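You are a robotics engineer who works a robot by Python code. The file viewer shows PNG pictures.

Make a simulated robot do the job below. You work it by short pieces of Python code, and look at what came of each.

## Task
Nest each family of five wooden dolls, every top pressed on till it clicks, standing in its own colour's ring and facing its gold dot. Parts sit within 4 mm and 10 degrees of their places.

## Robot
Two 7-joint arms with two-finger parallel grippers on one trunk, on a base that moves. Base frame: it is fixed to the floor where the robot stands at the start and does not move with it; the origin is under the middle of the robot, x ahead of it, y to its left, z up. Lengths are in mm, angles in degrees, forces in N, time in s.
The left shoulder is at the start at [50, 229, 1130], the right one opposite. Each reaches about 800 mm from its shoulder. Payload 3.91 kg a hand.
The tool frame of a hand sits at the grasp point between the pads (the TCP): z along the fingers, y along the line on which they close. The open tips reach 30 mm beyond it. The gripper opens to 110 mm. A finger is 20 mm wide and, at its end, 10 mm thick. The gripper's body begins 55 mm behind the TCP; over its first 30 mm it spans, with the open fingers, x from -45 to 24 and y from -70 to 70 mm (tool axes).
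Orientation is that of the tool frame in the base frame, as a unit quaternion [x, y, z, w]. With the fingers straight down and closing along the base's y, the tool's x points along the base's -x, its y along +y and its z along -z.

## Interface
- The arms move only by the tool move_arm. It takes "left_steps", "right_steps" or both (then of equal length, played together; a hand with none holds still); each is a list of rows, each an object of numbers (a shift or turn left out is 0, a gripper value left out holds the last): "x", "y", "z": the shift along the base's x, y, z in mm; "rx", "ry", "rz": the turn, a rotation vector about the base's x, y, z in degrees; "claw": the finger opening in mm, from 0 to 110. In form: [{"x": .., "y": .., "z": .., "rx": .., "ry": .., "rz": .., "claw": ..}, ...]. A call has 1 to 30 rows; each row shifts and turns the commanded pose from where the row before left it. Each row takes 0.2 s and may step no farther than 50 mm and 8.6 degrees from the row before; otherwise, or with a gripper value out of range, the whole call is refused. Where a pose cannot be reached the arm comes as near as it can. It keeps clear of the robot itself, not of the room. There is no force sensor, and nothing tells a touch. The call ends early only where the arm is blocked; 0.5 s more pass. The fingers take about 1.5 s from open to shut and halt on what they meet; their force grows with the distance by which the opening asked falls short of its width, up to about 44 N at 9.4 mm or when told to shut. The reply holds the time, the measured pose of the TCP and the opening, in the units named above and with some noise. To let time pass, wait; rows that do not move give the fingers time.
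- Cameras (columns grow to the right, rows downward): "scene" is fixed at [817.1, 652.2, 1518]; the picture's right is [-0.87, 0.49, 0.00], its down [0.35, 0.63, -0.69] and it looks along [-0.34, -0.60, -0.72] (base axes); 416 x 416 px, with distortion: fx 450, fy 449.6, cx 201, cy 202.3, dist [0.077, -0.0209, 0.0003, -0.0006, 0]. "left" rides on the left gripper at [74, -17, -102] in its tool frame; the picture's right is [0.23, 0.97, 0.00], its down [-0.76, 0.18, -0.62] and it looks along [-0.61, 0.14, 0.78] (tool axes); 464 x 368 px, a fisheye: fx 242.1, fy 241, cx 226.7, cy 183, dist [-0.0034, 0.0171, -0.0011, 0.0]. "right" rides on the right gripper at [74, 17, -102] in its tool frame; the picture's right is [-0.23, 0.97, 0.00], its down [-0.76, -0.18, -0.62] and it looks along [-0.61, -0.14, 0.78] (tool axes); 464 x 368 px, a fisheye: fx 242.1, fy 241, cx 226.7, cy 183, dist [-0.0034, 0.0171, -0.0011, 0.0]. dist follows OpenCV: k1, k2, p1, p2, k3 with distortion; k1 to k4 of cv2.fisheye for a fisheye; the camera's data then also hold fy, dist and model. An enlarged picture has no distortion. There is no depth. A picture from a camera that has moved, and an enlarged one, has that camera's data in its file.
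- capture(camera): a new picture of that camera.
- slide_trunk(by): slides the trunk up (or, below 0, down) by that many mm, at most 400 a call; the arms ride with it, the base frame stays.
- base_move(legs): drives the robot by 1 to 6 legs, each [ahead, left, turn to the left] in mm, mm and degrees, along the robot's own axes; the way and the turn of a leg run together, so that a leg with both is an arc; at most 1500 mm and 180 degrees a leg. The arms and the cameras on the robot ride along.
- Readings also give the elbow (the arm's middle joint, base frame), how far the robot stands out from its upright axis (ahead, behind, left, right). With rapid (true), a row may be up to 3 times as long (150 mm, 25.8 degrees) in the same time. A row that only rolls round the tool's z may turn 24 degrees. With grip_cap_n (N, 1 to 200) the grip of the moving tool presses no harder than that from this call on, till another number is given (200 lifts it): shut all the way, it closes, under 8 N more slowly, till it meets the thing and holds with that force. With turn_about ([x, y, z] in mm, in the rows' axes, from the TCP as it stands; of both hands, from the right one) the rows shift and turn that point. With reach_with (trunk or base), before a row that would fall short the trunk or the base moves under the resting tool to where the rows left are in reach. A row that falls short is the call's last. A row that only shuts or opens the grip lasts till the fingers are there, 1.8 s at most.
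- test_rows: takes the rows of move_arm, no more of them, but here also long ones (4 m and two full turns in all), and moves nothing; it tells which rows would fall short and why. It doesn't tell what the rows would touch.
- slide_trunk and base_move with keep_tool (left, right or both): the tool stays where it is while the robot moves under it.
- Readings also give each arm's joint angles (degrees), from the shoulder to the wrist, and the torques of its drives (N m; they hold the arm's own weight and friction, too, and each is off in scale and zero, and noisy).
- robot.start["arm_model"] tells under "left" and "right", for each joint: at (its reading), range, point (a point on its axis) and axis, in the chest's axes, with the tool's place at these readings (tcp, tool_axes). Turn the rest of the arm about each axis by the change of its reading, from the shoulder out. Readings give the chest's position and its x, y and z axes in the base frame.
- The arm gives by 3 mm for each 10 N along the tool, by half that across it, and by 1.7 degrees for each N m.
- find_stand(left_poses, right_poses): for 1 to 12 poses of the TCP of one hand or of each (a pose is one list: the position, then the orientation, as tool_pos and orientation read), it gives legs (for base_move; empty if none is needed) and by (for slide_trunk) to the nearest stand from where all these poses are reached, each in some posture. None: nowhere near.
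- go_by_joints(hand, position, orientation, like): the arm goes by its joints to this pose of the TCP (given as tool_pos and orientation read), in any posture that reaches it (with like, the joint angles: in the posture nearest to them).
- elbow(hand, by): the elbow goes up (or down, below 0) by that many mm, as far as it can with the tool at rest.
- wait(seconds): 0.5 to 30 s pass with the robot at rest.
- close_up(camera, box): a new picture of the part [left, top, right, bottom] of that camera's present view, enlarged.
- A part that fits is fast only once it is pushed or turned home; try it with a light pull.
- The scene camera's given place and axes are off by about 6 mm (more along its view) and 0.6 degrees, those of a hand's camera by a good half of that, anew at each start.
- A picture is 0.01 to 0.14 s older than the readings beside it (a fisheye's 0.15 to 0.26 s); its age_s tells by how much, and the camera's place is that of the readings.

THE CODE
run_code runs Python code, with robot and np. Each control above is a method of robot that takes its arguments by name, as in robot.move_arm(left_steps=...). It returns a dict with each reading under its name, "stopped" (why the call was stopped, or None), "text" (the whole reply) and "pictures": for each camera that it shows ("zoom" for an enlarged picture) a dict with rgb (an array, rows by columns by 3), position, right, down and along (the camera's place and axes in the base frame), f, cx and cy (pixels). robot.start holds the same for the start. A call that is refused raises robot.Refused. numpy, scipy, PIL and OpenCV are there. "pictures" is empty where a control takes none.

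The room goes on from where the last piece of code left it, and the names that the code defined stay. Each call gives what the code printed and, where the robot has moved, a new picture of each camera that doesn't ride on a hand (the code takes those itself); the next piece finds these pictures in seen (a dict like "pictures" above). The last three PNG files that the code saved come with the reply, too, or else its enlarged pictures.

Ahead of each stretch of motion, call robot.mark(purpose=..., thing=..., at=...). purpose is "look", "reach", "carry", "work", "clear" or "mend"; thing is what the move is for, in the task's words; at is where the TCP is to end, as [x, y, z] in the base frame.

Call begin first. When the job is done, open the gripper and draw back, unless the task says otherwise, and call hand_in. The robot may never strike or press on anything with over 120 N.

Request:
begin()

```text
The code runs in /workdir/runs/start0.
time_s: 0.0
left_tool_pos: [340.4, 281.4, 1097.8]
left_orientation: [-0.001, 1.0, 0.0, 0.0]
left_finger_gap: 109.7
left_joint angles: [-13.7, 125.8, 31.2, 121.0, 126.7, -83.3, 43.1]
left_joint torques: [6.95, 5.49, 4.47, -3.72, 0.04, -0.04, -0.02]
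left_elbow: [112.7, 472.8, 1311.3]
right_tool_pos: [411.0, -64.0, 1090.0]
right_orientation: [0.001, 1.0, -0.001, 0.0]
right_finger_gap: 110.0
right_joint angles: [112.7, 25.8, -90.0, 99.3, -68.1, 96.3, -105.2]
right_joint torques: [13.33, 0.5, 5.67, -2.95, 0.02, 0.09, -0.03]
right_elbow: [316.2, -345.2, 1239.9]
trunk travel left (down, up): [-350.0, 153.0]
robot x, y, heading: [0.5, -0.7, -0.1]
stands out: [457.0, 295.0, 549.0, 401.0]
chest position: [-0.2, 0.4, 1131.2]
chest axes: [[1.0, 0.0, 0.0], [0.0, 1.0, 0.0], [0.0, 0.0, 1.0]]
at 0 s; pictures: scene
```

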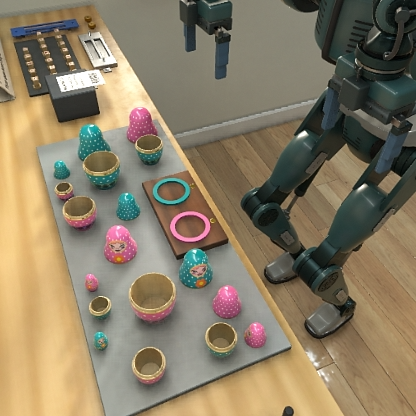

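```python
import numpy as np, cv2, json
from PIL import Image
print(robot.start.keys())
print({k:v for k,v in robot.start.items() if k not in('pictures','text')})
p=robot.start['pictures']['scene']; print({k:v for k,v in p.items() if k!='rgb'})
for i,b in enumerate([[30,90,180,240],[50,200,200,350],[150,230,300,380]]):
    r=robot.close_up(camera='scene',box=b)
    z=r['pictures']['zoom']; print(z['rgb'].shape,{k:v for k,v in z.items() if k!='rgb'})
```

```text
dict_keys(['stopped', 'text', 'time_s', 'left_tool_pos', 'left_orientation', 'left_finger_gap', 'left_joint angles', 'left_joint torques', 'left_elbow', 'right_tool_pos', 'right_orientation', 'right_finger_gap', 'right_joint angles', 'right_joint torques', 'right_elbow', 'trunk travel left (down, up)', 'robot x, y, heading', 'stands out', 'chest position', 'chest axes', 'pictures', 'arm_model'])
{'stopped': None, 'time_s': 0.0, 'left_tool_pos': [340.4, 281.4, 1097.8], 'left_orientation': [-0.001, 1.0, 0.0, 0.0], 'left_finger_gap': 109.7, 'left_joint angles': [-13.7, 125.8, 31.2, 121.0, 126.7, -83.3, 43.1], 'left_joint torques': [6.95, 5.49, 4.47, -3.72, 0.04, -0.04, -0.02], 'left_elbow': [112.7, 472.8, 1311.3], 'right_tool_pos': [411.0, -64.0, 1090.0], 'right_orientation': [0.001, 1.0, -0.001, 0.0], 'right_finger_gap': 110.0, 'right_joint angles': [112.7, 25.8, -90.0, 99.3, -68.1, 96.3, -105.2], 'right_joint torques': [13.33, 0.5, 5.67, -2.95, 0.02, 0.09, -0.03], 'right_elbow': [316.2, -345.2, 1239.9], 'trunk travel left (down, up)': [-350.0, 153.0], 'robot x, y, heading': [0.5, -0.7, -0.1], 'stands out': [457.0, 295.0, 549.0, 401.0], 'chest position': [-0.2, 0.4, 1131.2], 'chest axes': [[1.0, 0.0, 0.0], [0.0, 1.0, 0.0], [0.0, 0.0, 1.0]], 'arm_model': {'left': {'at': [-13.71, 125.82, 31.22, 121.01, 126.65, -83.29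, 43.1], 'range': [[-66.0, 170.0], [-23.0, 147.0], [-147.0, 147.0], [2.0, 144.0], [-164.0, 164.0], [-115.0, 115.0], [-172.0, 172.0]], 'point': [[50.0, 164.6, 0.0], [50.0, 229.0, 0.0], [62.9, 304.4, 52.9], [111.6, 474.3, 180.4], [193.3, 420.0, 181.1], [341.4, 281.7, 157.2], [341.4, 281.7, 102.2]], 'axis': [[0.0, -1.0, 0.0], [0.9715, 0.0, -0.2369], [-0.1387, -0.8108, -0.5686], [0.3392, 0.5005, -0.7965], [-0.726, 0.6777, 0.1167], [-0.6825, -0.7309, -0.0005], [-0.0005, -0.0003, 1.0]], 'slides': [False, False, False, False, False, False, False], 'tcp': [341.5, 281.8, -32.8], 'tool_axes': [[-1.0, -0.0012, -0.0005], [-0.0012, 1.0, 0.0003], [0.0005, 0.0003, -1.0]]}, 'right': {'at': [112.73, 25.78, -90.01, 99.32, -68.11, 96.28, -105.25], 'range': [[-66.0, 170.0], [-23.0, 147.0], [-147.0, 147.0], [2.0, 144.0], [-164.0, 164.0], [-115.0, 115.0], [-172.0, 172.0]], 'point': [[50.0, -164.6, 0.0], [50.0, -229.0, 0.0], [127.2, -269.5, 32.4], [315.5, -345.8, 111.2], [358.3, -259.4, 129.1], [411.6, -63.8, 151.4], [411.6, -63.8, 96.4]], 'axis': [[0.0, -1.0, 0.0], [0.3865, 0.0, -0.9223], [0.8305, -0.435, 0.348], [-0.3864, 0.0002, 0.9223], [0.2615, 0.959, 0.1093], [-0.9648, 0.2631, 0.0], [0.0, 0.0, -1.0]], 'slides': [False, False, False, False, False, False, False], 'tcp': [411.6, -63.8, -38.6], 'tool_axes': [[-1.0, 0.0001, 0.0], [0.0001, 1.0, 0.0], [0.0, 0.0, -1.0]]}}}
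{'position': array([ 817.1,  652.2, 1518. ]), 'right': array([-0.8735,  0.4868,  0.    ]), 'down': array([ 0.3522,  0.632 , -0.6903]), 'along': array([-0.3361, -0.603 , -0.7235]), 'f': 450.0, 'cx': 201.0, 'cy': 202.3, 'fy': 449.6, 'dist': array([ 0.077 , -0.0209,  0.0003, -0.0006,  0.    ]), 'model': 'radial', 'age_s': 0.102}
(416, 416, 3) {'position': array([ 817.1,  652.2, 1518. ]), 'right': array([-0.8735,  0.4868,  0.    ]), 'down': array([ 0.3522,  0.632 , -0.6903]), 'along': array([-0.3361, -0.603 , -0.7235]), 'f': 1251.5, 'cx': 472.1, 'cy': 311.1, 'age_s': 0.102}
(416, 416, 3) {'position': array([ 817.1,  652.2, 1518. ]), 'right': array([-0.8735,  0.4868,  0.    ]), 'down': array([ 0.3522,  0.632 , -0.6903]), 'along': array([-0.3361, -0.603 , -0.7235]), 'f': 1257.0, 'cx': 418.3, 'cy': 6.3, 'age_s': 0.102}
(416, 416, 3) {'position': array([ 817.1,  652.2, 1518. ]), 'right': array([-0.8735,  0.4868,  0.    ]), 'down': array([ 0.3522,  0.632 , -0.6903]), 'along': array([-0.3361, -0.603 , -0.7235]), 'f': 1251.5, 'cx': 141.5, 'cy': -75.0, 'age_s': 0.102}
at 0 s; pictures: 002_zoom.png, 003_zoom.png, 004_zoom.png
```

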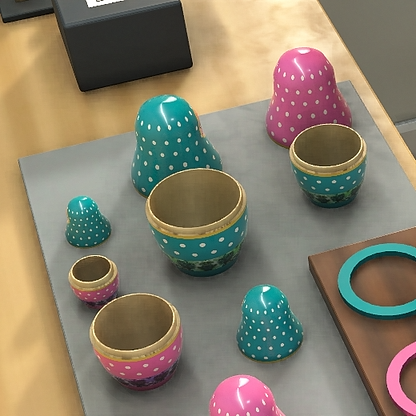

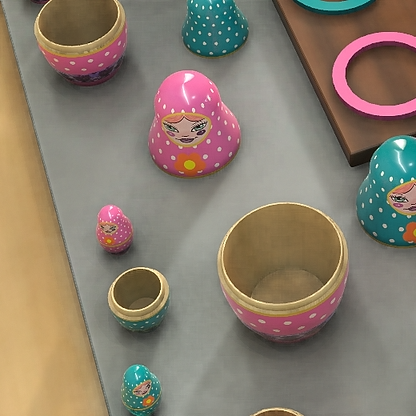

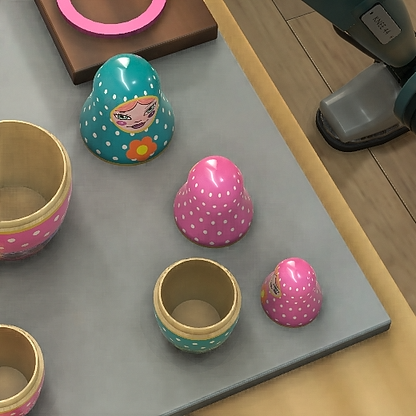

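```python
import os,pickle
def save(img,name,s=1):
    im=Image.fromarray(img)
    if s!=1: im=im.resize((int(im.width*s),int(im.height*s)),Image.LANCZOS)
    im.save(name)
P0={}
for c in ['left','right','scene']:
    r=robot.capture(camera=c); P0[c]=r['pictures'][c]
    print({k:v for k,v in P0[c].items() if k!='rgb'})
    save(P0[c]['rgb'],f'{c}0.png',2)
```

```text
{'position': array([ 266.9,  266.4, 1199.1]), 'right': array([-0.2278,  0.9737,  0.0017]), 'down': array([0.7616, 0.177 , 0.6234]), 'along': array([ 0.6067,  0.1434, -0.7818]), 'f': 242.1, 'cx': 226.7, 'cy': 183.0, 'fy': 241.0, 'dist': array([-0.0034,  0.0171, -0.0011,  0.    ]), 'model': 'fisheye', 'age_s': 0.156}
{'position': array([ 337.2,  -45.7, 1193.3]), 'right': array([ 2.267e-01,  9.739e-01, -4.000e-04]), 'down': array([ 0.7616, -0.1771,  0.6234]), 'along': array([ 0.6071, -0.1416, -0.7819]), 'f': 242.1, 'cx': 226.7, 'cy': 183.0, 'fy': 241.0, 'dist': array([-0.0034,  0.0171, -0.0011,  0.    ]), 'model': 'fisheye', 'age_s': 0.204}
{'position': array([ 817.1,  652.2, 1518. ]), 'right': array([-0.8735,  0.4868,  0.    ]), 'down': array([ 0.3522,  0.632 , -0.6903]), 'along': array([-0.3361, -0.603 , -0.7235]), 'f': 450.0, 'cx': 201.0, 'cy': 202.3, 'fy': 449.6, 'dist': array([ 0.077 , -0.0209,  0.0003, -0.0006,  0.    ]), 'model': 'radial', 'age_s': 0.102}
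at 0 s; pictures: left0.png, right0.png, scene0.png
```

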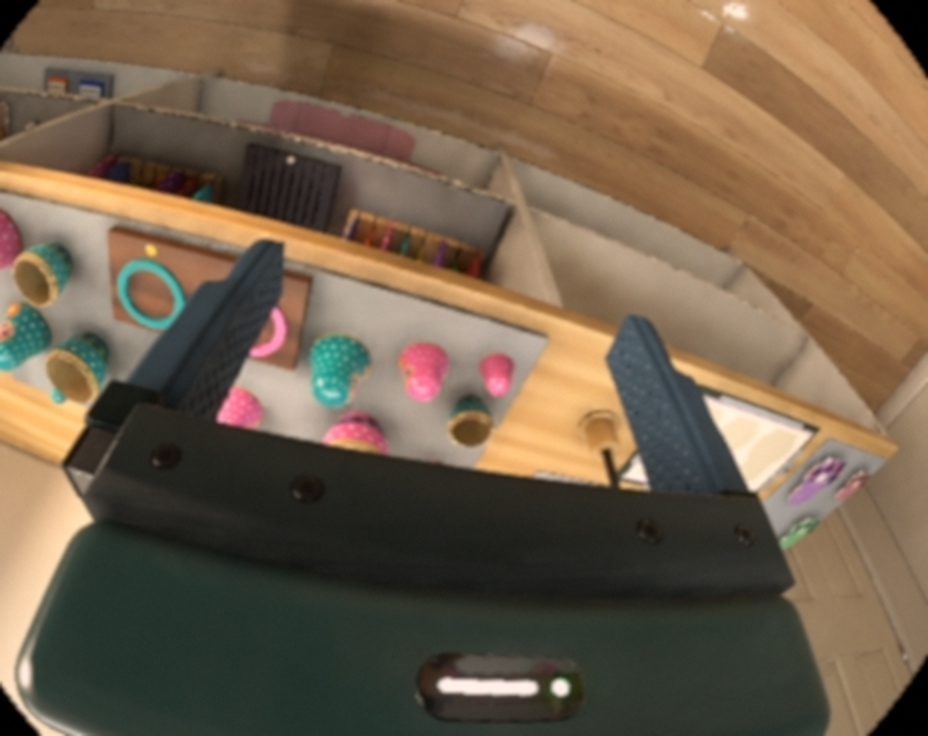

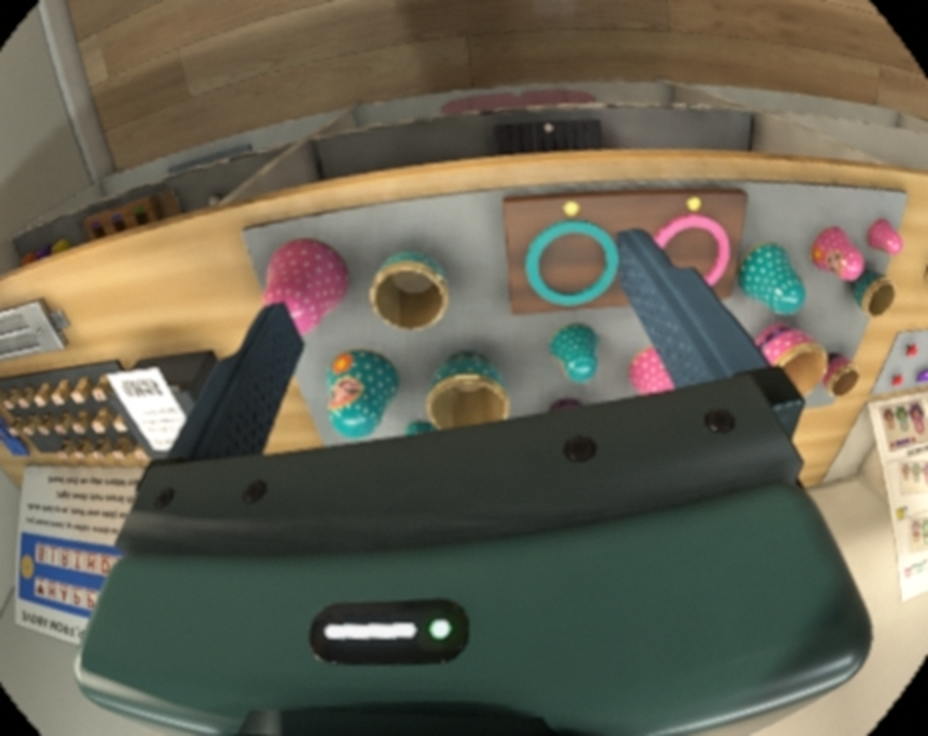

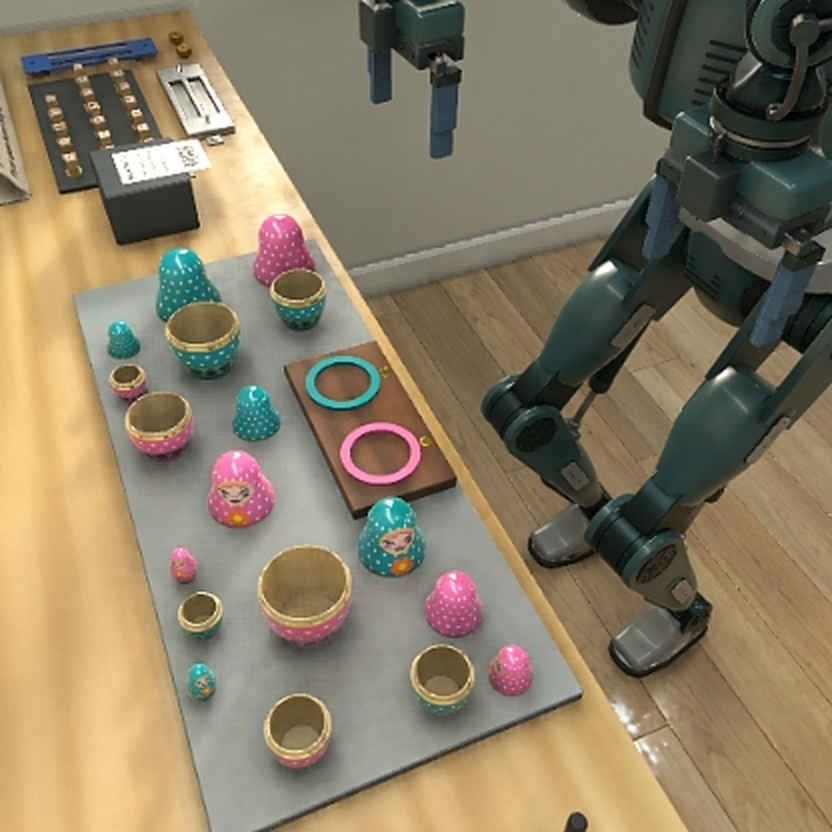

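```python
lib='''
import numpy as np, cv2, pickle
from PIL import Image
from scipy.spatial.transform import Rotation as Rot
from scipy.optimize import least_squares
def camR(p): return np.array([p['right'],p['down'],p['along']],float)
def proj(p,X):
    X=np.atleast_2d(np.asarray(X,float)); c=(X-p['position'])@camR(p).T
    fx=p['f']; fy=p.get('fy',fx); m=p.get('model')
    if m=='fisheye':
        r=np.hypot(c[:,0],c[:,1])+1e-12; th=np.arctan2(r,c[:,2]); k=p['dist']
        td=th*(1+k[0]*th**2+k[1]*th**4+k[2]*th**6+k[3]*th**8)
        x=c[:,0]/r*td; y=c[:,1]/r*td
    else:
        x=c[:,0]/c[:,2]; y=c[:,1]/c[:,2]
        if m=='radial':
            k1,k2,p1,p2,k3=p['dist']; r2=x*x+y*y; g=1+k1*r2+k2*r2**2+k3*r2**3
            x,y=x*g+2*p1*x*y+p2*(r2+2*x*x), y*g+p1*(r2+2*y*y)+2*p2*x*y
    return np.stack([fx*x+p['cx'],fy*y+p['cy']],1)
def ray(p,uv):
    uv=np.atleast_2d(np.asarray(uv,float)); fx=p['f']; fy=p.get('fy',fx); m=p.get('model')
    x=(uv[:,0]-p['cx'])/fx; y=(uv[:,1]-p['cy'])/fy
    if m=='fisheye':
        td=np.hypot(x,y)+1e-12; th=td.copy(); k=p['dist']
        for _ in range(20): th=td/(1+k[0]*th**2+k[1]*th**4+k[2]*th**6+k[3]*th**8)
        c=np.stack([x/td*np.sin(th),y/td*np.sin(th),np.cos(th)],1)
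    else:
        if m=='radial':
            k1,k2,p1,p2,k3=p['dist']; x0,y0=x.copy(),y.copy()
            for _ in range(20):
                r2=x*x+y*y; g=1+k1*r2+k2*r2**2+k3*r2**3
                x,y=(x0-2*p1*x*y-p2*(r2+2*x*x))/g,(y0-p1*(r2+2*y*y)-2*p2*x*y)/g
        c=np.stack([x,y,np.ones_like(x)],1); c/=np.linalg.norm(c,axis=1)[:,None]
    return c@camR(p)
def onz(p,uv,z):
    d=ray(p,uv); t=(z-p['position'][2])/d[:,2]; return p['position']+d*t[:,None]
def tri(obs):
    A=np.zeros((3,3)); b=np.zeros(3); L=[]
    for p,uv in obs:
        d=ray(p,uv)[0]; M=np.eye(3)-np.outer(d,d); A+=M; b+=M@p['position']; L.append((M,p['position']))
    X=np.linalg.solve(A,b); return X,[round(float(np.linalg.norm(M@(X-o))),1) for M,o in L]
def save(img,name,s=1):
    im=Image.fromarray(np.ascontiguousarray(img))
    if s!=1: im=im.resize((int(im.width*s),int(im.height*s)),Image.BICUBIC)
    im.save(name)
def tile(ims,n):
    h=max(i.shape[0] for i in ims); w=max(i.shape[1] for i in ims); m=(len(ims)+n-1)//n
    o=np.zeros((h*m,w*n,3),np.uint8)
    for k,i in enumerate(ims): o[(k//n)*h:(k//n)*h+i.shape[0],(k%n)*w:(k%n)*w+i.shape[1]]=i
    return o
'''
open('lib.py','w').write(lib); exec(lib)
def zoom(c,b): return robot.close_up(camera=c,box=[float(x) for x in b])['pictures']['zoom']
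a=zoom('right',[400,180,464,310]); print(a['rgb'].shape)
b=zoom('right',[240,80,380,190]); print(b['rgb'].shape,{k:v for k,v in b.items() if k!='rgb'})
c=zoom('right',[120,100,260,220])
save(a['rgb'][::-1,::-1],'a.png',2); save(b['rgb'],'b.png',2); save(c['rgb'],'c.png',2)
```

```text
(464, 464, 3)
(464, 464, 3) {'position': array([ 337.2,  -45.7, 1193.3]), 'right': array([ 2.267e-01,  9.739e-01, -4.000e-04]), 'down': array([ 0.7616, -0.1771,  0.6234]), 'along': array([ 0.6071, -0.1416, -0.7819]), 'f': 631.6, 'cx': -35.1, 'cy': 389.5, 'age_s': 0.204}
at 0 s; pictures: a.png, b.png, c.png
```

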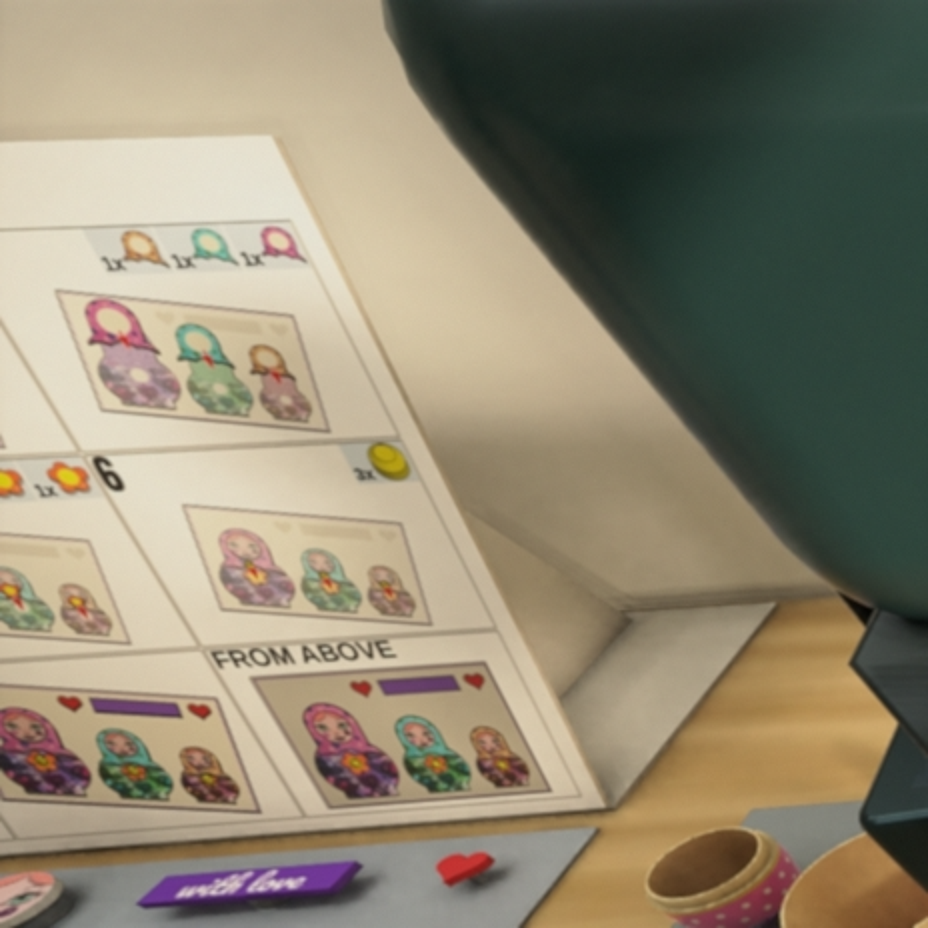

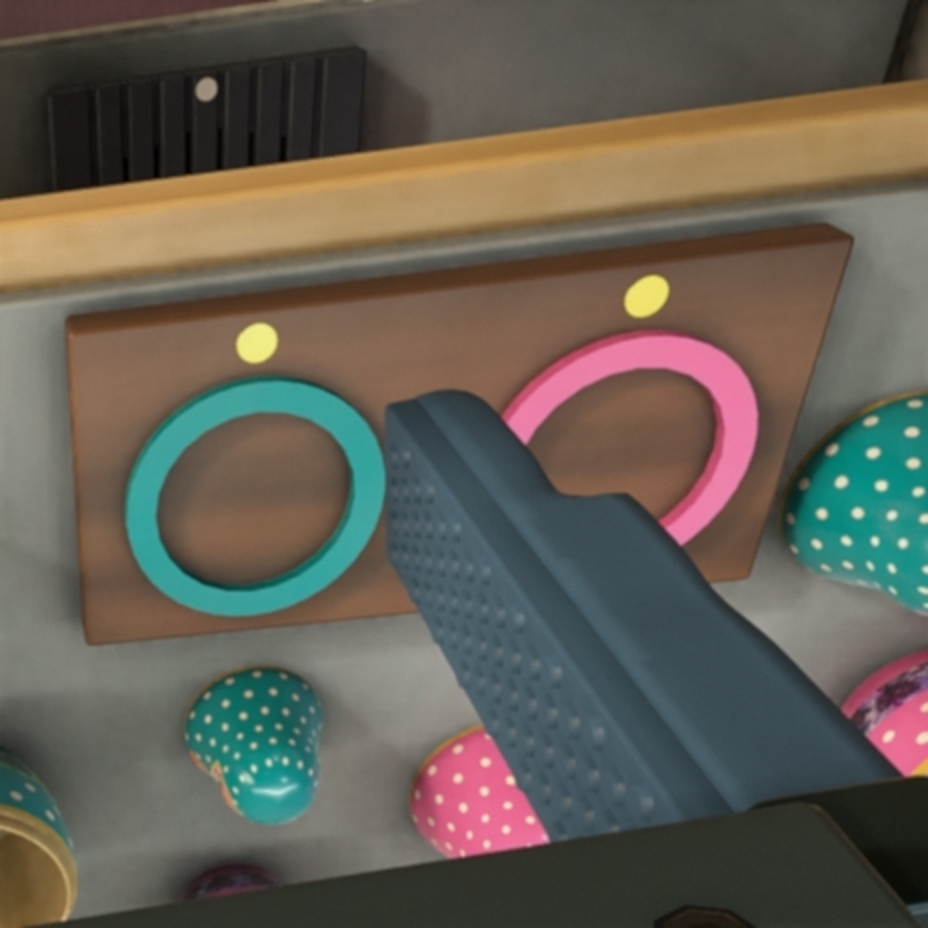

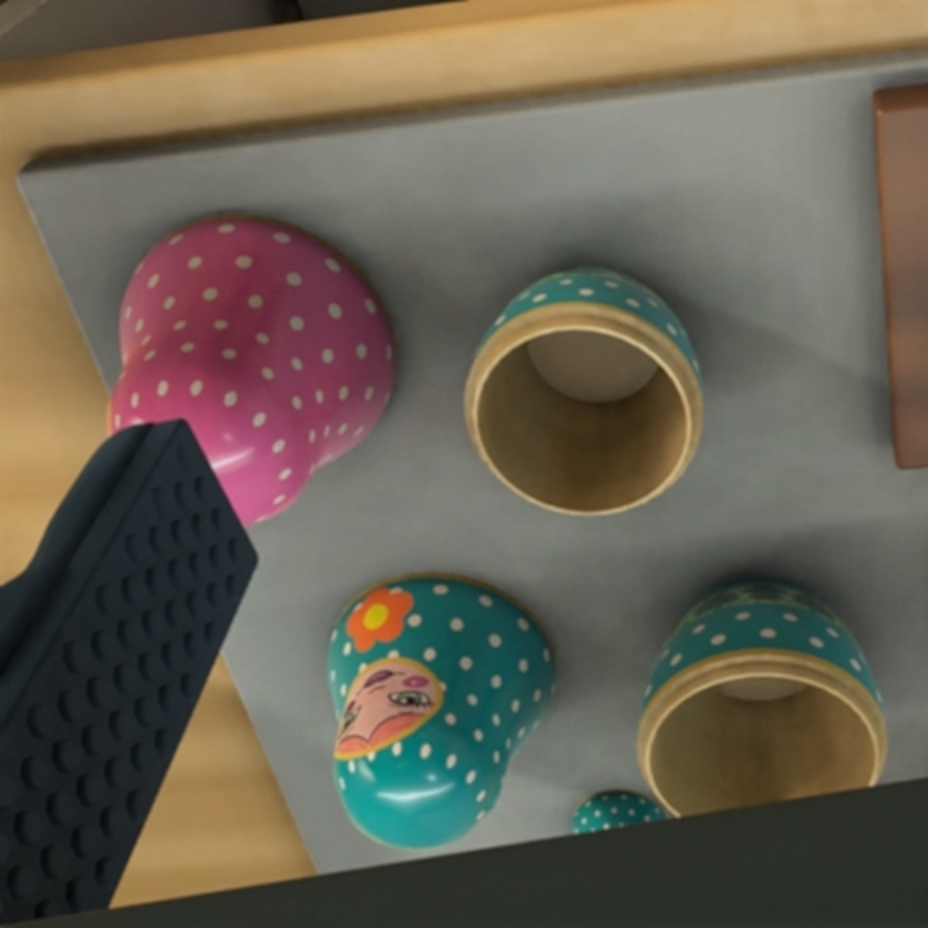

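```python
px={'pB1':(152,296),'pB2':(79,212),'pB3':(148,365),'pB4':(64,191),'pT1':(142,125),'pT2':(120,245),'pT3':(227,302),'pT4':(255,335),'pS':(92,283),
    'tB1':(101,169),'tB2':(149,149),'tB3':(221,339),'tB4':(100,307),'tT1':(93,143),'tT2':(196,268),'tT3':(128,206),'tT4':(61,170),'tS':(100,340)}
ZS={}
for k,(u,v) in px.items():
    ZS[k]=zoom('scene',[u-32,v-32,u+32,v+32])
ks=list(px)
save(tile([ZS[k]['rgb'] for k in ks[:9]],3),'a.png'); save(tile([ZS[k]['rgb'] for k in ks[9:]],3),'b.png')
ZS['board']=zoom('scene',[135,165,235,265]); save(ZS['board']['rgb'],'c.png',2)
print(ZS['pB1']['f'])
```

```text
2932.5
at 0 s; pictures: a.png, b.png, c.png
```

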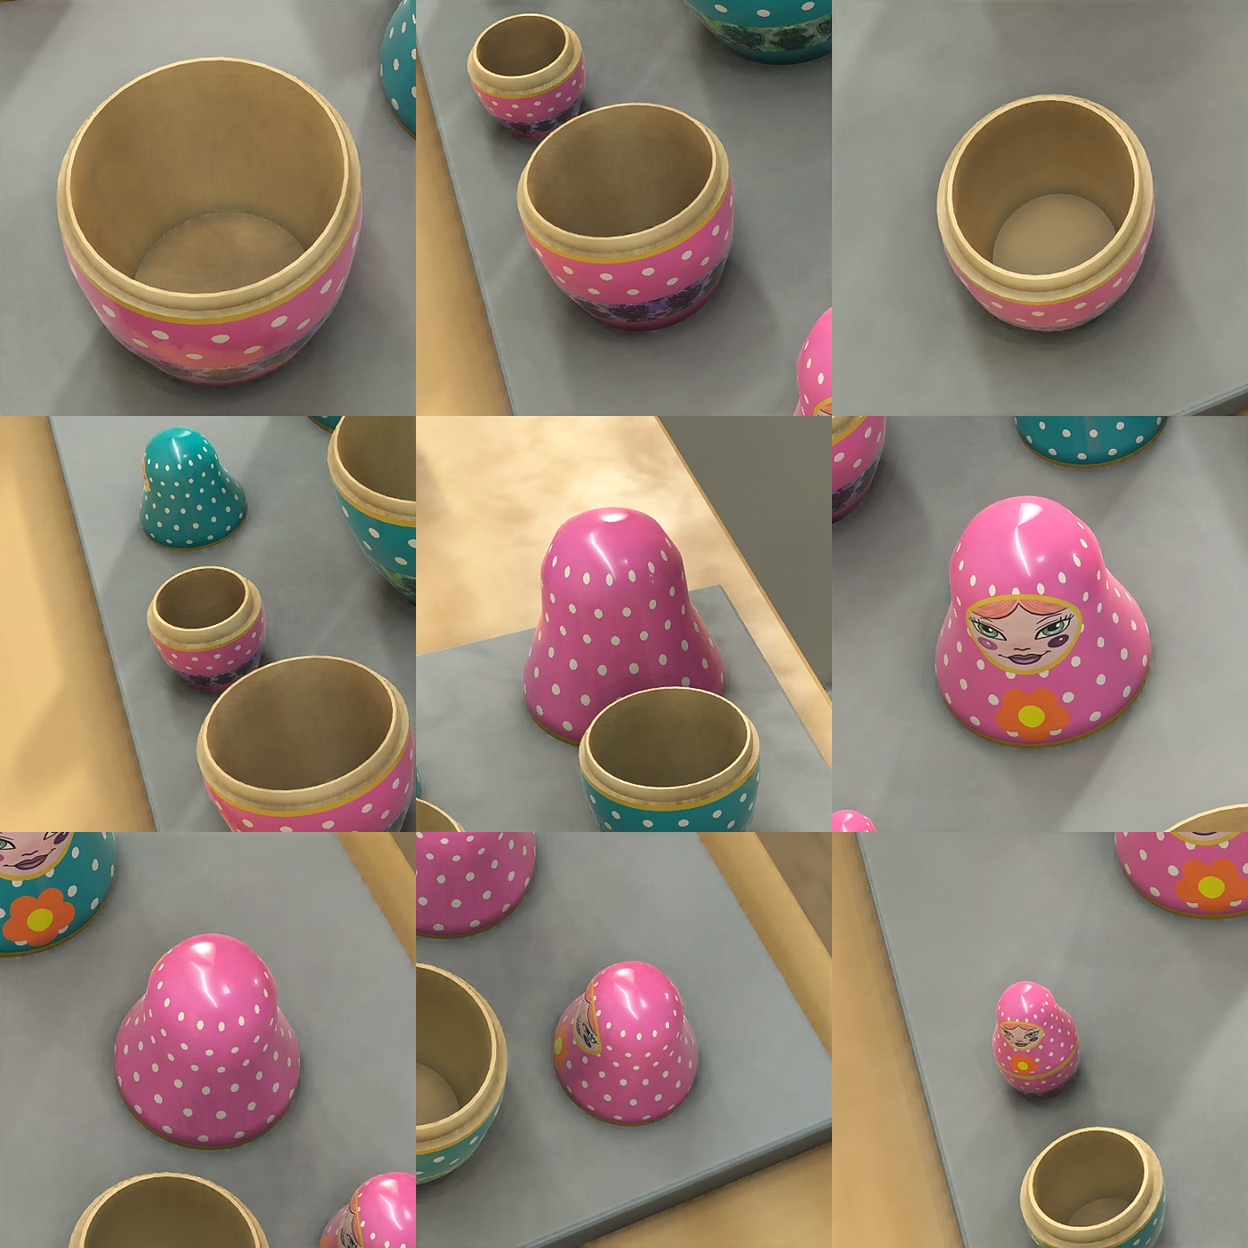

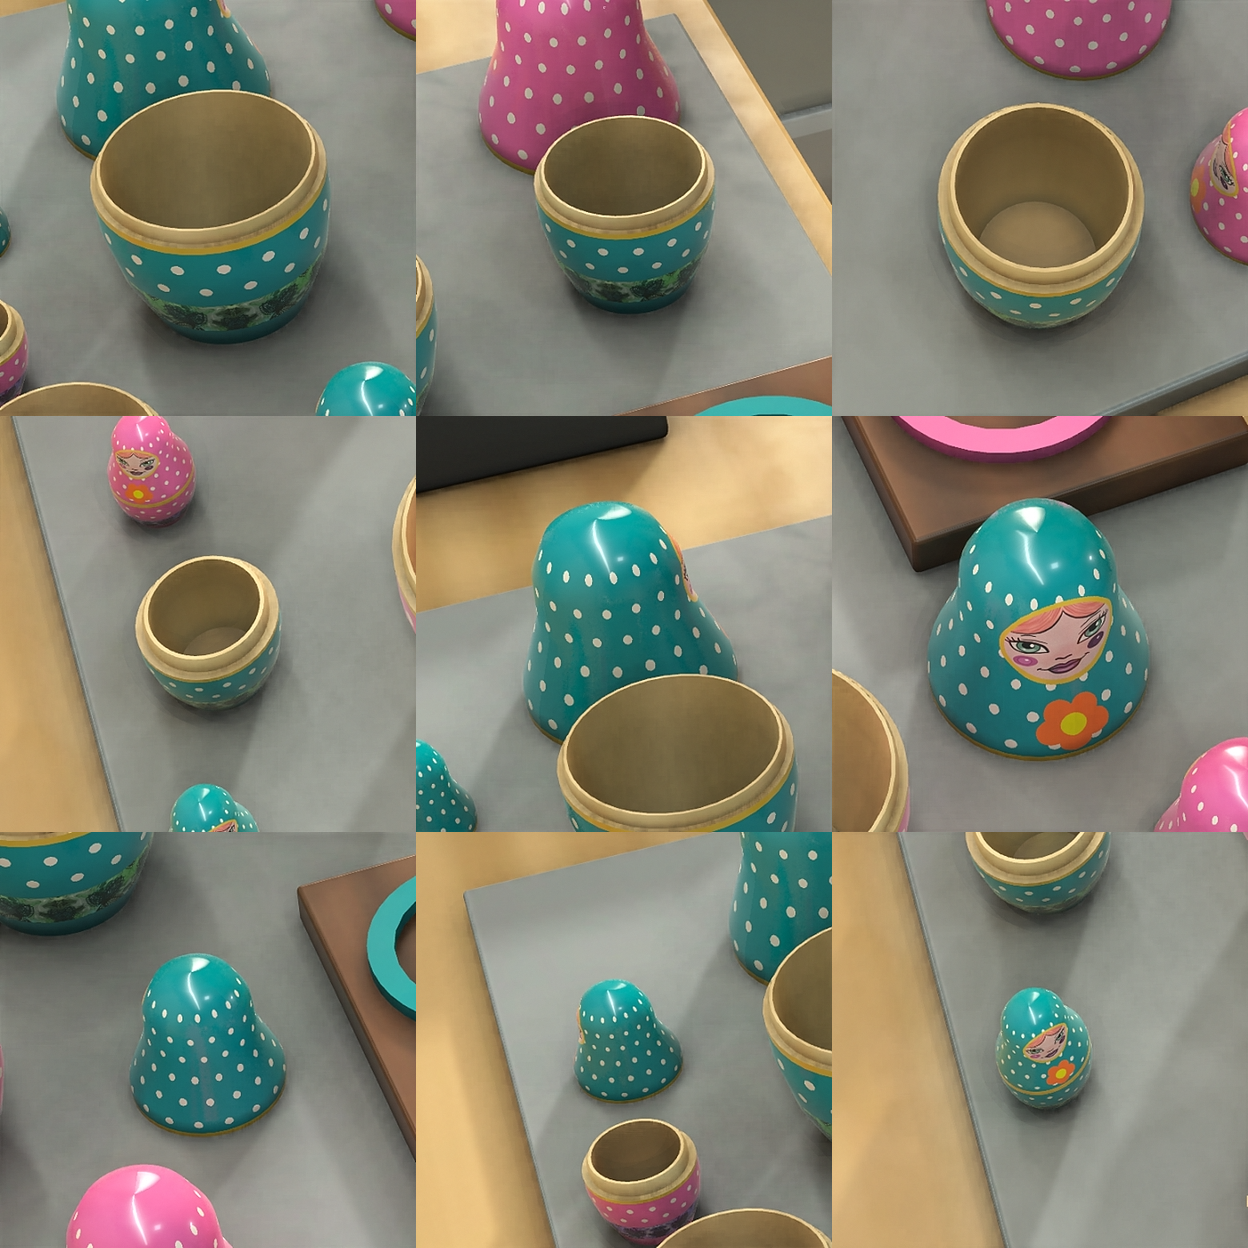

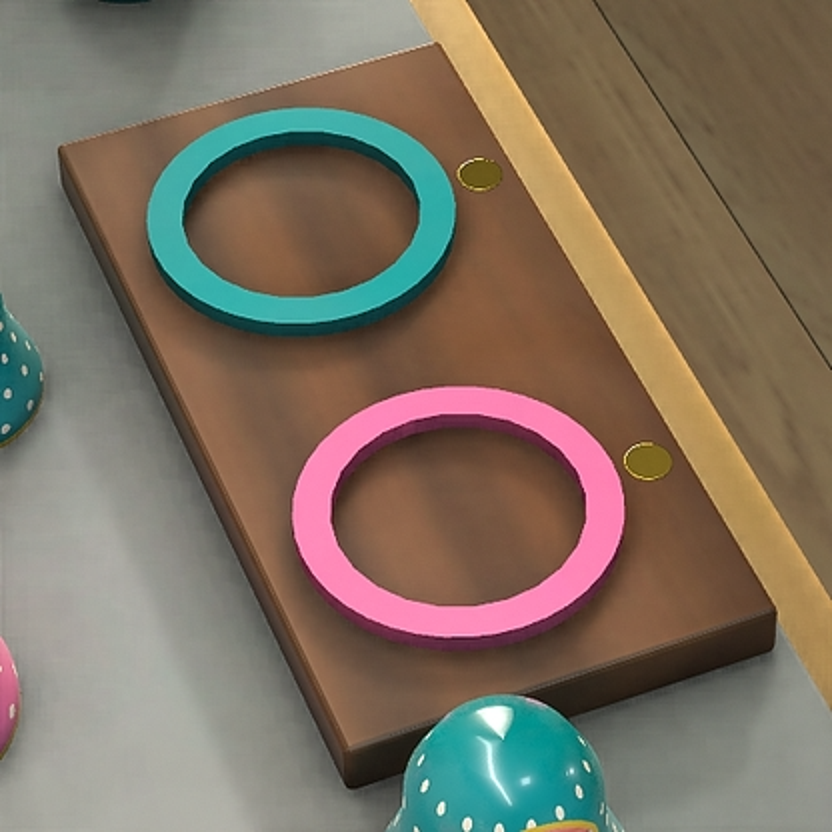

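```python
ZR={'board':b,'l':c}
ZL={}
ZL['a']=zoom('left',[40,100,170,200]); ZL['b']=zoom('left',[140,140,290,250])
ZR['r']=zoom('right',[360,80,460,200])
save(ZL['a']['rgb'],'a.png',2); save(ZL['b']['rgb'],'b.png',2); save(ZR['r']['rgb'],'c.png',2)
def U(u,v,s=2): return ((u+0.5)/s-0.5,(v+0.5)/s-0.5)
S=ZS['board'];R=ZR['board']
for n,s_,r_ in [('tdot',(479,174),(257,343)),('pdot',(647,461),(646,296)),('c1',(438,43),(69,332)),('c2',(60,148),(87,644)),('c3',(776,612),(853,239)),('c4',(347,753),(750,577))]:
    print(n,tri([(S,U(*s_)),(R,U(*r_))]))
```

```text
tdot (array([486.16788478,  18.57437263, 822.30544606]), [0.9, 0.9])
pdot (array([498.08033715, 128.45628357, 822.13224154]), [0.7, 0.7])
c1 (array([470.75995165, -34.51735345, 820.59230627]), [1.2, 1.2])
c2 (array([579.01460309, -45.99061269, 821.34972136]), [0.8, 0.8])
c3 (array([495.01317413, 184.00659662, 820.91748381]), [1.0, 1.0])
c4 (array([603.21657778, 172.67017211, 822.01234949]), [0.0, 0.0])
at 0 s; pictures: a.png, b.png, c.png
```

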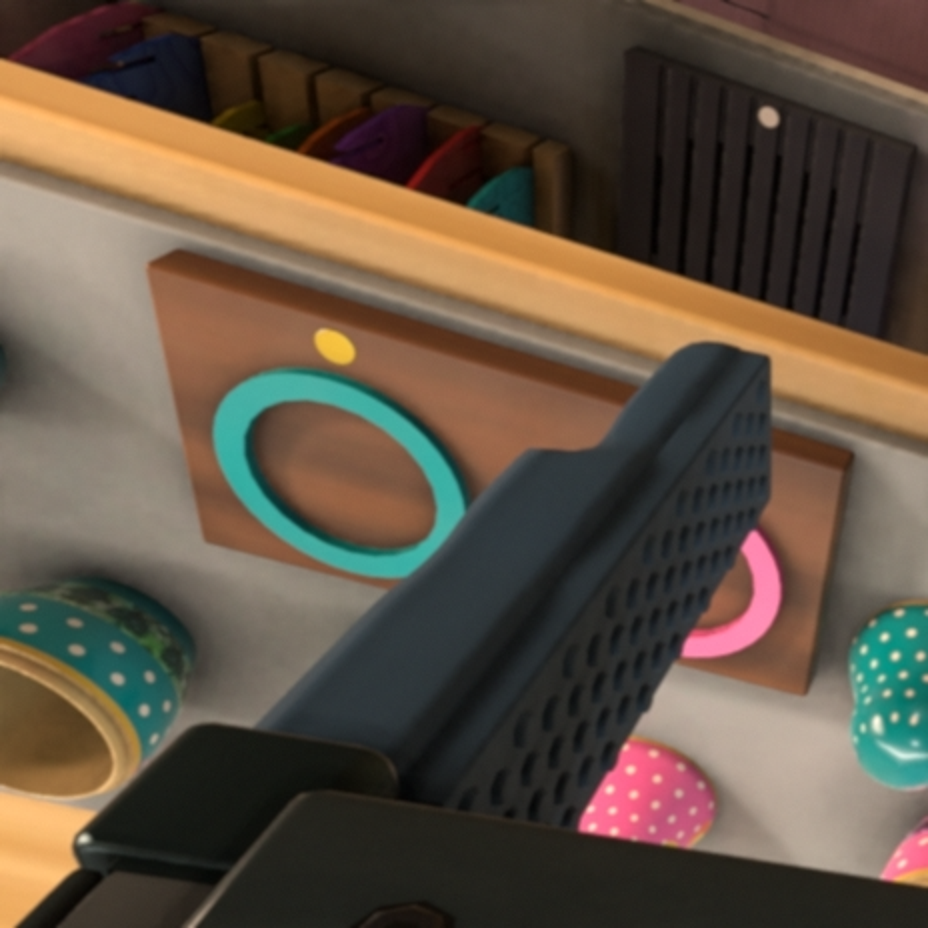

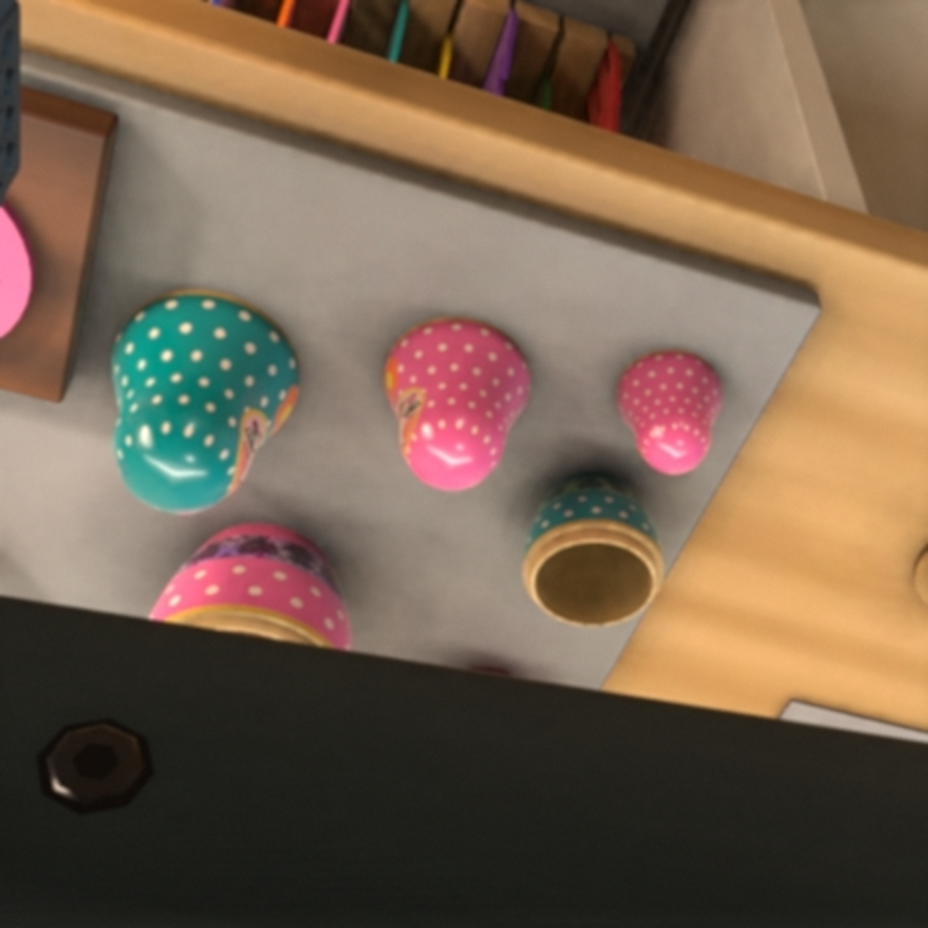

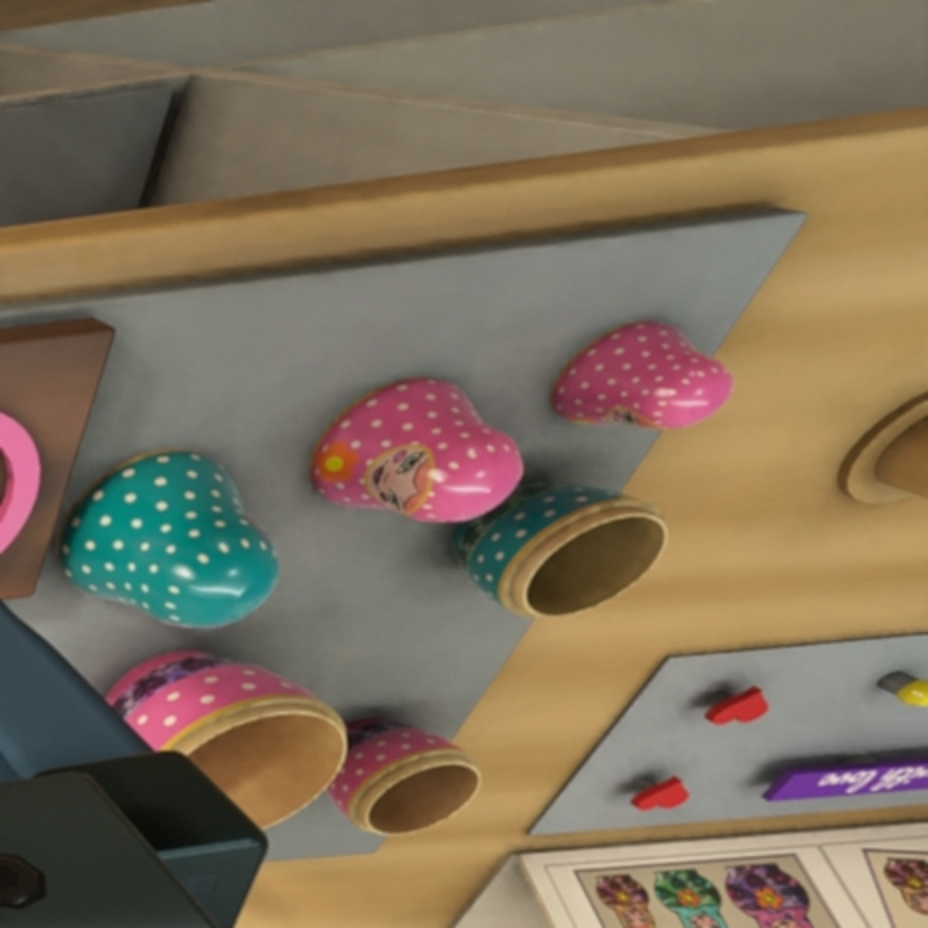

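```python
rs=[robot.capture(camera='right') for _ in range(12)]
print(rs[0].keys()); print(rs[0]['text'])
print(np.array([r['pictures']['right']['position'] for r in rs]))
print(np.array([r['pictures']['right']['along'] for r in rs]))
sc=P0['scene']
print('feet',onz(sc,[(265,275),(305,330)],20))
print('edge',onz(sc,[(100,10),(187,170),(335,414)],800))
ZS['m1']=zoom('scene',[260,315,324,379]); ZS['m2']=zoom('scene',[75,352,139,416]); ZS['knee']=zoom('scene',[230,130,400,340])
save(tile([ZS['m1']['rgb'],ZS['m2']['rgb']],2),'a.png',2); save(ZS['knee']['rgb'],'b.png',2);save(ZS['pB1']['rgb'],'c.png',2)
```

```text
dict_keys(['stopped', 'text', 'taken', 'pictures'])
taken
[[ 337.2  -45.7 1193.3]
 [ 337.2  -45.7 1193.3]
 [ 337.2  -45.7 1193.3]
 [ 337.2  -45.7 1193.3]
 [ 337.2  -45.7 1193.3]
 [ 337.2  -45.7 1193.3]
 [ 337.2  -45.7 1193.3]
 [ 337.2  -45.7 1193.3]
 [ 337.2  -45.7 1193.3]
 [ 337.2  -45.7 1193.3]
 [ 337.2  -45.7 1193.3]
 [ 337.2  -45.7 1193.3]]
[[ 0.6071 -0.1416 -0.7819]
 [ 0.6071 -0.1416 -0.7819]
 [ 0.6071 -0.1416 -0.7819]
 [ 0.6071 -0.1416 -0.7819]
 [ 0.6071 -0.1416 -0.7819]
 [ 0.6071 -0.1416 -0.7819]
 [ 0.6071 -0.1416 -0.7819]
 [ 0.6071 -0.1416 -0.7819]
 [ 0.6071 -0.1416 -0.7819]
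 [ 0.6071 -0.1416 -0.7819]
 [ 0.6071 -0.1416 -0.7819]
 [ 0.6071 -0.1416 -0.7819]]
feet [[  93.55704582 -123.33901442   20.        ]
 [ 103.66008652  140.00130803   20.        ]]
edge [[ 333.58191697 -967.13633429  800.        ]
 [ 461.01167192  -54.70983026  800.        ]
 [ 521.69901975  535.3606896   800.        ]]
at 0 s; pictures: a.png, b.png, c.png
```

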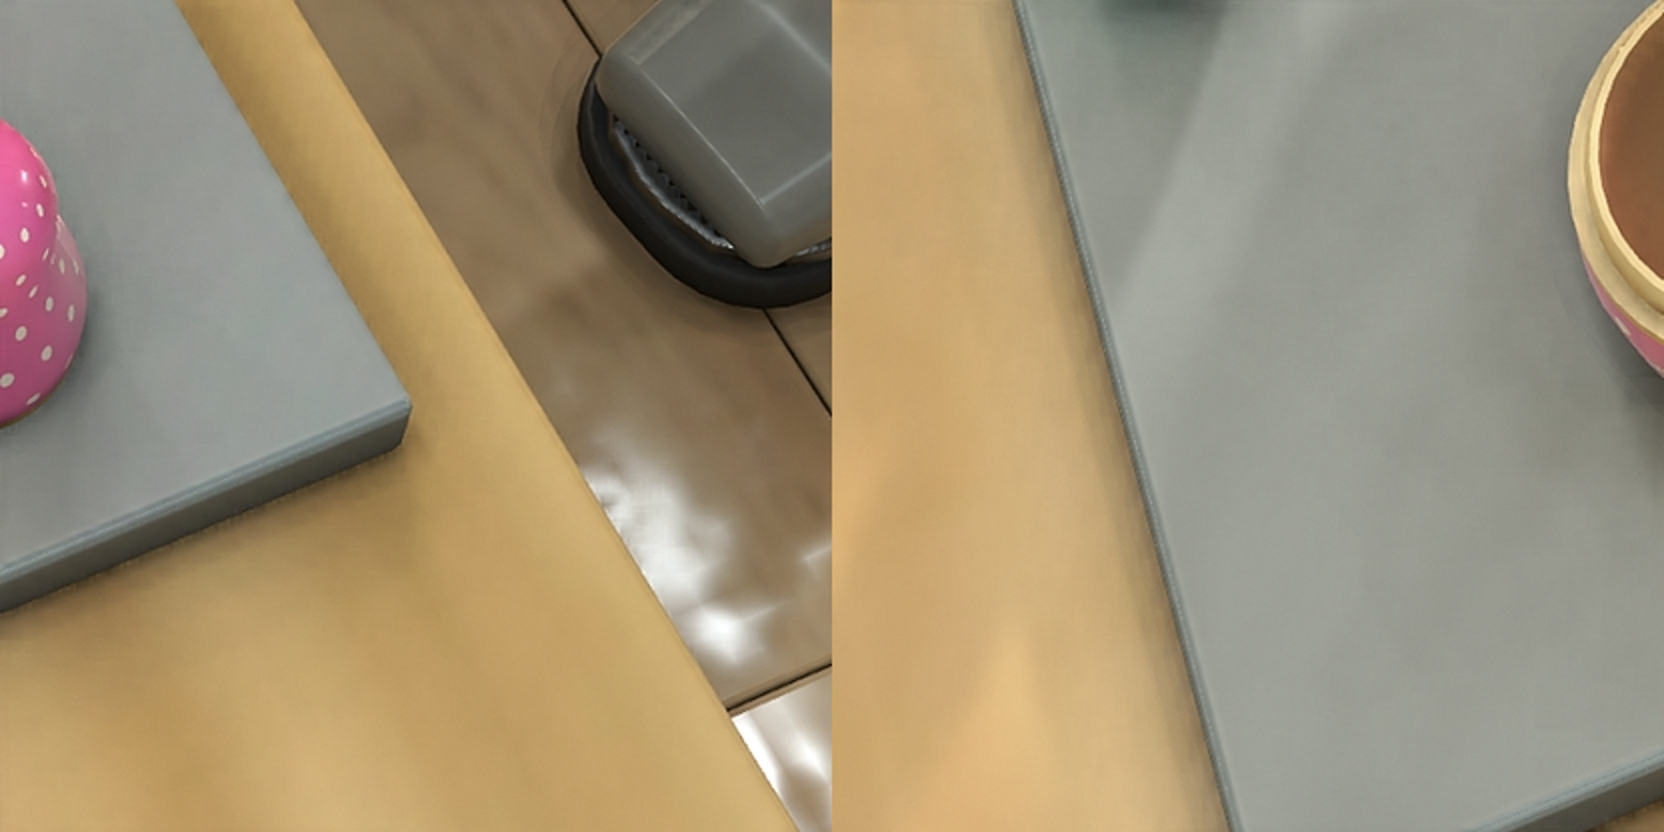

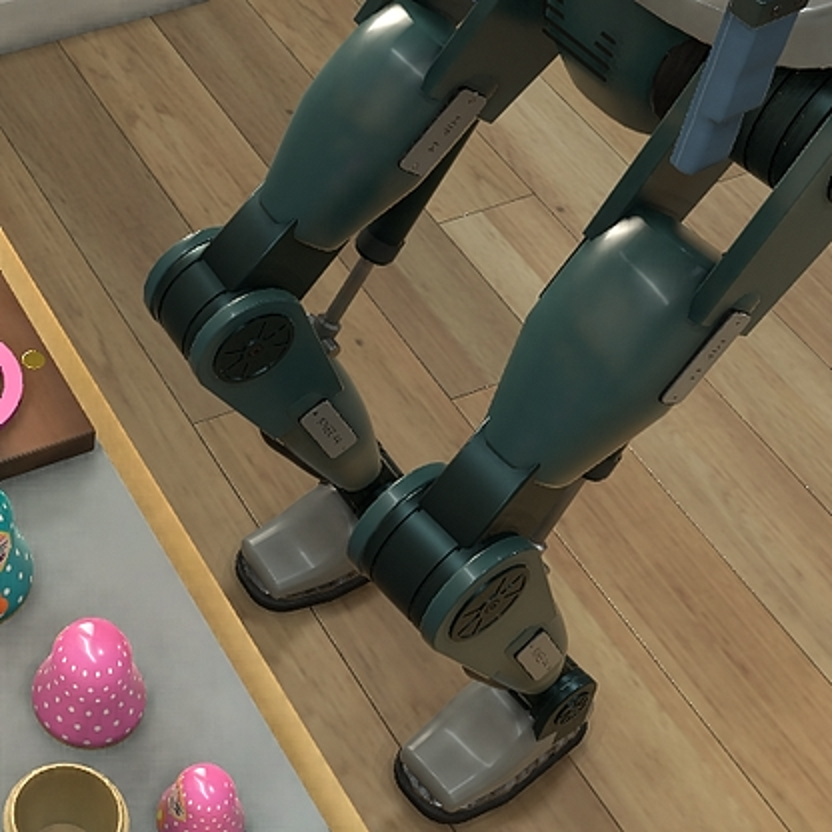

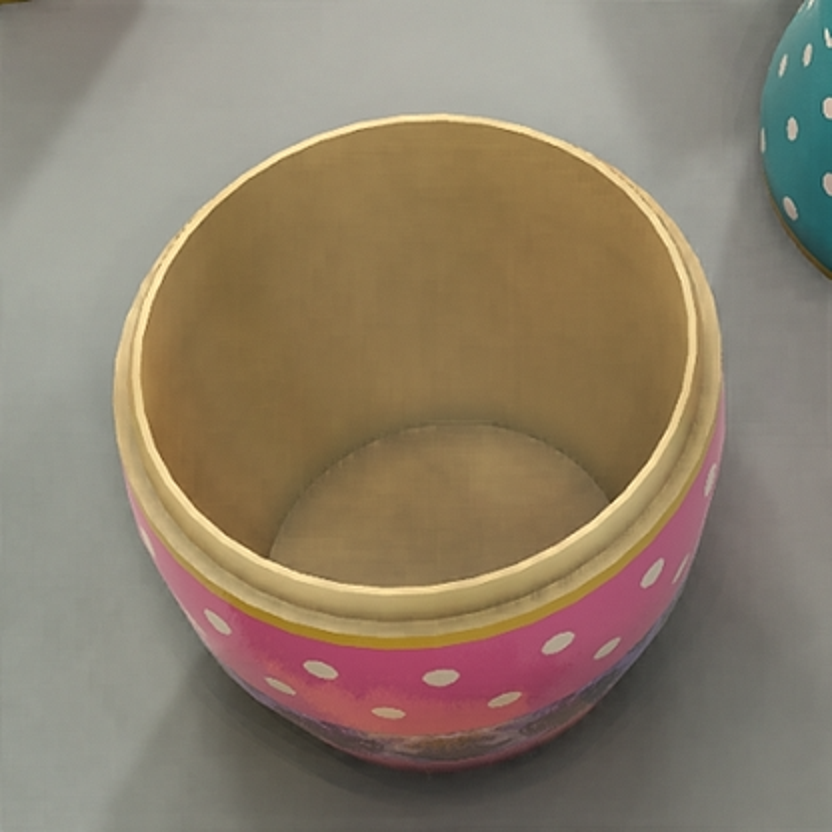

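```python
K=ZS['knee']
for uv,y in [((350,545),95),((425,635),165),((145,295),-165),((195,370),-95)]:
    d=ray(K,U(*uv))[0]; t=(y-K['position'][1])/d[1]; print('knee',K['position']+t*d)
def corr(p,c):
    # c: 6 params in camera axes: shift mm, rotvec deg
    q=dict(p); R0=camR(p); q['position']=p['position']+R0.T@c[:3]
    R1=(R0.T@Rot.from_rotvec(np.radians(c[3:6])).as_matrix()).T
    q['right'],q['down'],q['along']=R1; return q
L=ZL['a'];Lb=ZL['b'];Rr=ZR['r'];Rl=ZR['l']
obs={'tdot':[('s',S,U(479,174)),('r',R,U(257,343)),('l',L,U(334.5,346))],
'pdot':[('s',S,U(647,461)),('r',R,U(646,296))],
'c1':[('s',S,U(438,43)),('r',R,U(68,333)),('l',L,U(148,267)),('r',Rl,U(874,107))],
'c2':[('s',S,U(59,148)),('r',R,U(87,644)),('l',L,U(204,541)),('r',Rl,U(897,468))],
'c3':[('s',S,U(777,612)),('r',R,U(853,239)),('l',L,U(851,467)),('l',Lb,U(114,133)),('r',Rr,U(115,331))],
'c4':[('s',S,U(347,754)),('r',R,U(750,577)),('l',L,U(806,694)),('l',Lb,U(60,402)),('r',Rr,U(30,596))],
'm1':[('s',ZS['m1'],U(411,404)),('l',Lb,U(821,307)),('r',Rr,U(806,214))],
'm2':[('s',ZS['pT1'],(721-416,585-416)),('r',Rl,U(18,178))],
}
names=list(obs); X0=np.array([tri([(p,uv) for _,p,uv in obs[n]])[0] for n in names])
def res(x):
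    C={'s':x[:6],'r':x[6:12],'l':x[12:18]}; X=x[18:].reshape(-1,3); o=[]
    for i,n in enumerate(names):
        for c,p,uv in obs[n]:
            q=corr(p,C[c]); o+=list((proj(q,X[i])[0]-uv)/p['f']*np.linalg.norm(X[i]-p['position'])/0.35)
    o+=list(C['s']/[4,4,6,.4,.4,.4])+list(C['r']/[2,2,3,.25,.25,.25])+list(C['l']/[2,2,3,.25,.25,.25])
    zb=X[2:6,2]; o+=list((zb-zb.mean())/0.2); o+=[(X[6,2]-X[7,2])/0.3]
    return np.array(o)
s=least_squares(res,np.r_[np.zeros(18),X0.ravel()])
np.set_printoptions(precision=2,suppress=True,linewidth=160)
print(s.x[:18].reshape(3,6)); print(dict(zip(names,s.x[18:].reshape(-1,3)))); print(res(s.x))
CC={'scene':s.x[:6],'right':s.x[6:12],'left':s.x[12:18]}
```

```text
knee [193.55687939  95.         409.54557998]
knee [167.7509854  165.         362.15344008]
knee [ 213.25870435 -165.          453.3899136 ]
knee [208.315839   -95.         427.46469441]
[[ 3.44  3.82 -0.19  0.24 -0.17 -0.04]
 [ 1.03  0.19 -1.61  0.32 -0.15  0.11]
 [-2.09  0.11 -1.59  0.22  0.    0.14]]
{'tdot': array([484.62,  18.7 , 822.31]), 'pdot': array([496.87, 129.22, 822.09]), 'c1': array([469.8 , -34.5 , 820.46]), 'c2': array([577.75, -46.27, 820.44]), 'c3': array([493.93, 185.21, 820.34]), 'c4': array([602.18, 172.79, 820.76]), 'm1': array([514.49, 421.33, 805.66]), 'm2': array([ 439.3 , -266.44,  805.69])}
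[ 0.6  -1.07 -1.14  0.06  1.09  0.52  0.38  0.05 -0.12  0.24 -1.54 -0.32  0.53  0.35 -0.4  -3.29  2.53  2.37  1.35 -0.1  -1.02  0.43  0.2   0.57  0.26  0.4
 -1.19  1.82  0.86 -1.81 -2.29  2.58 -1.97  2.09  0.27 -2.61  0.34 -0.26 -4.14  0.8   0.9   0.66  2.16 -0.85  1.63 -0.68  0.34 -0.12  0.01 -1.56  0.29  0.99
 -0.21  0.09 -0.   -0.2   0.86  0.96 -0.03  0.6  -0.43 -0.1   0.52  0.09 -0.54  1.28 -0.6   0.45 -1.05  0.06 -0.53  0.89  0.    0.54 -0.19 -0.31 -0.81  1.32
 -0.12]
at 0 s; pictures: none, as the robot has not moved
```

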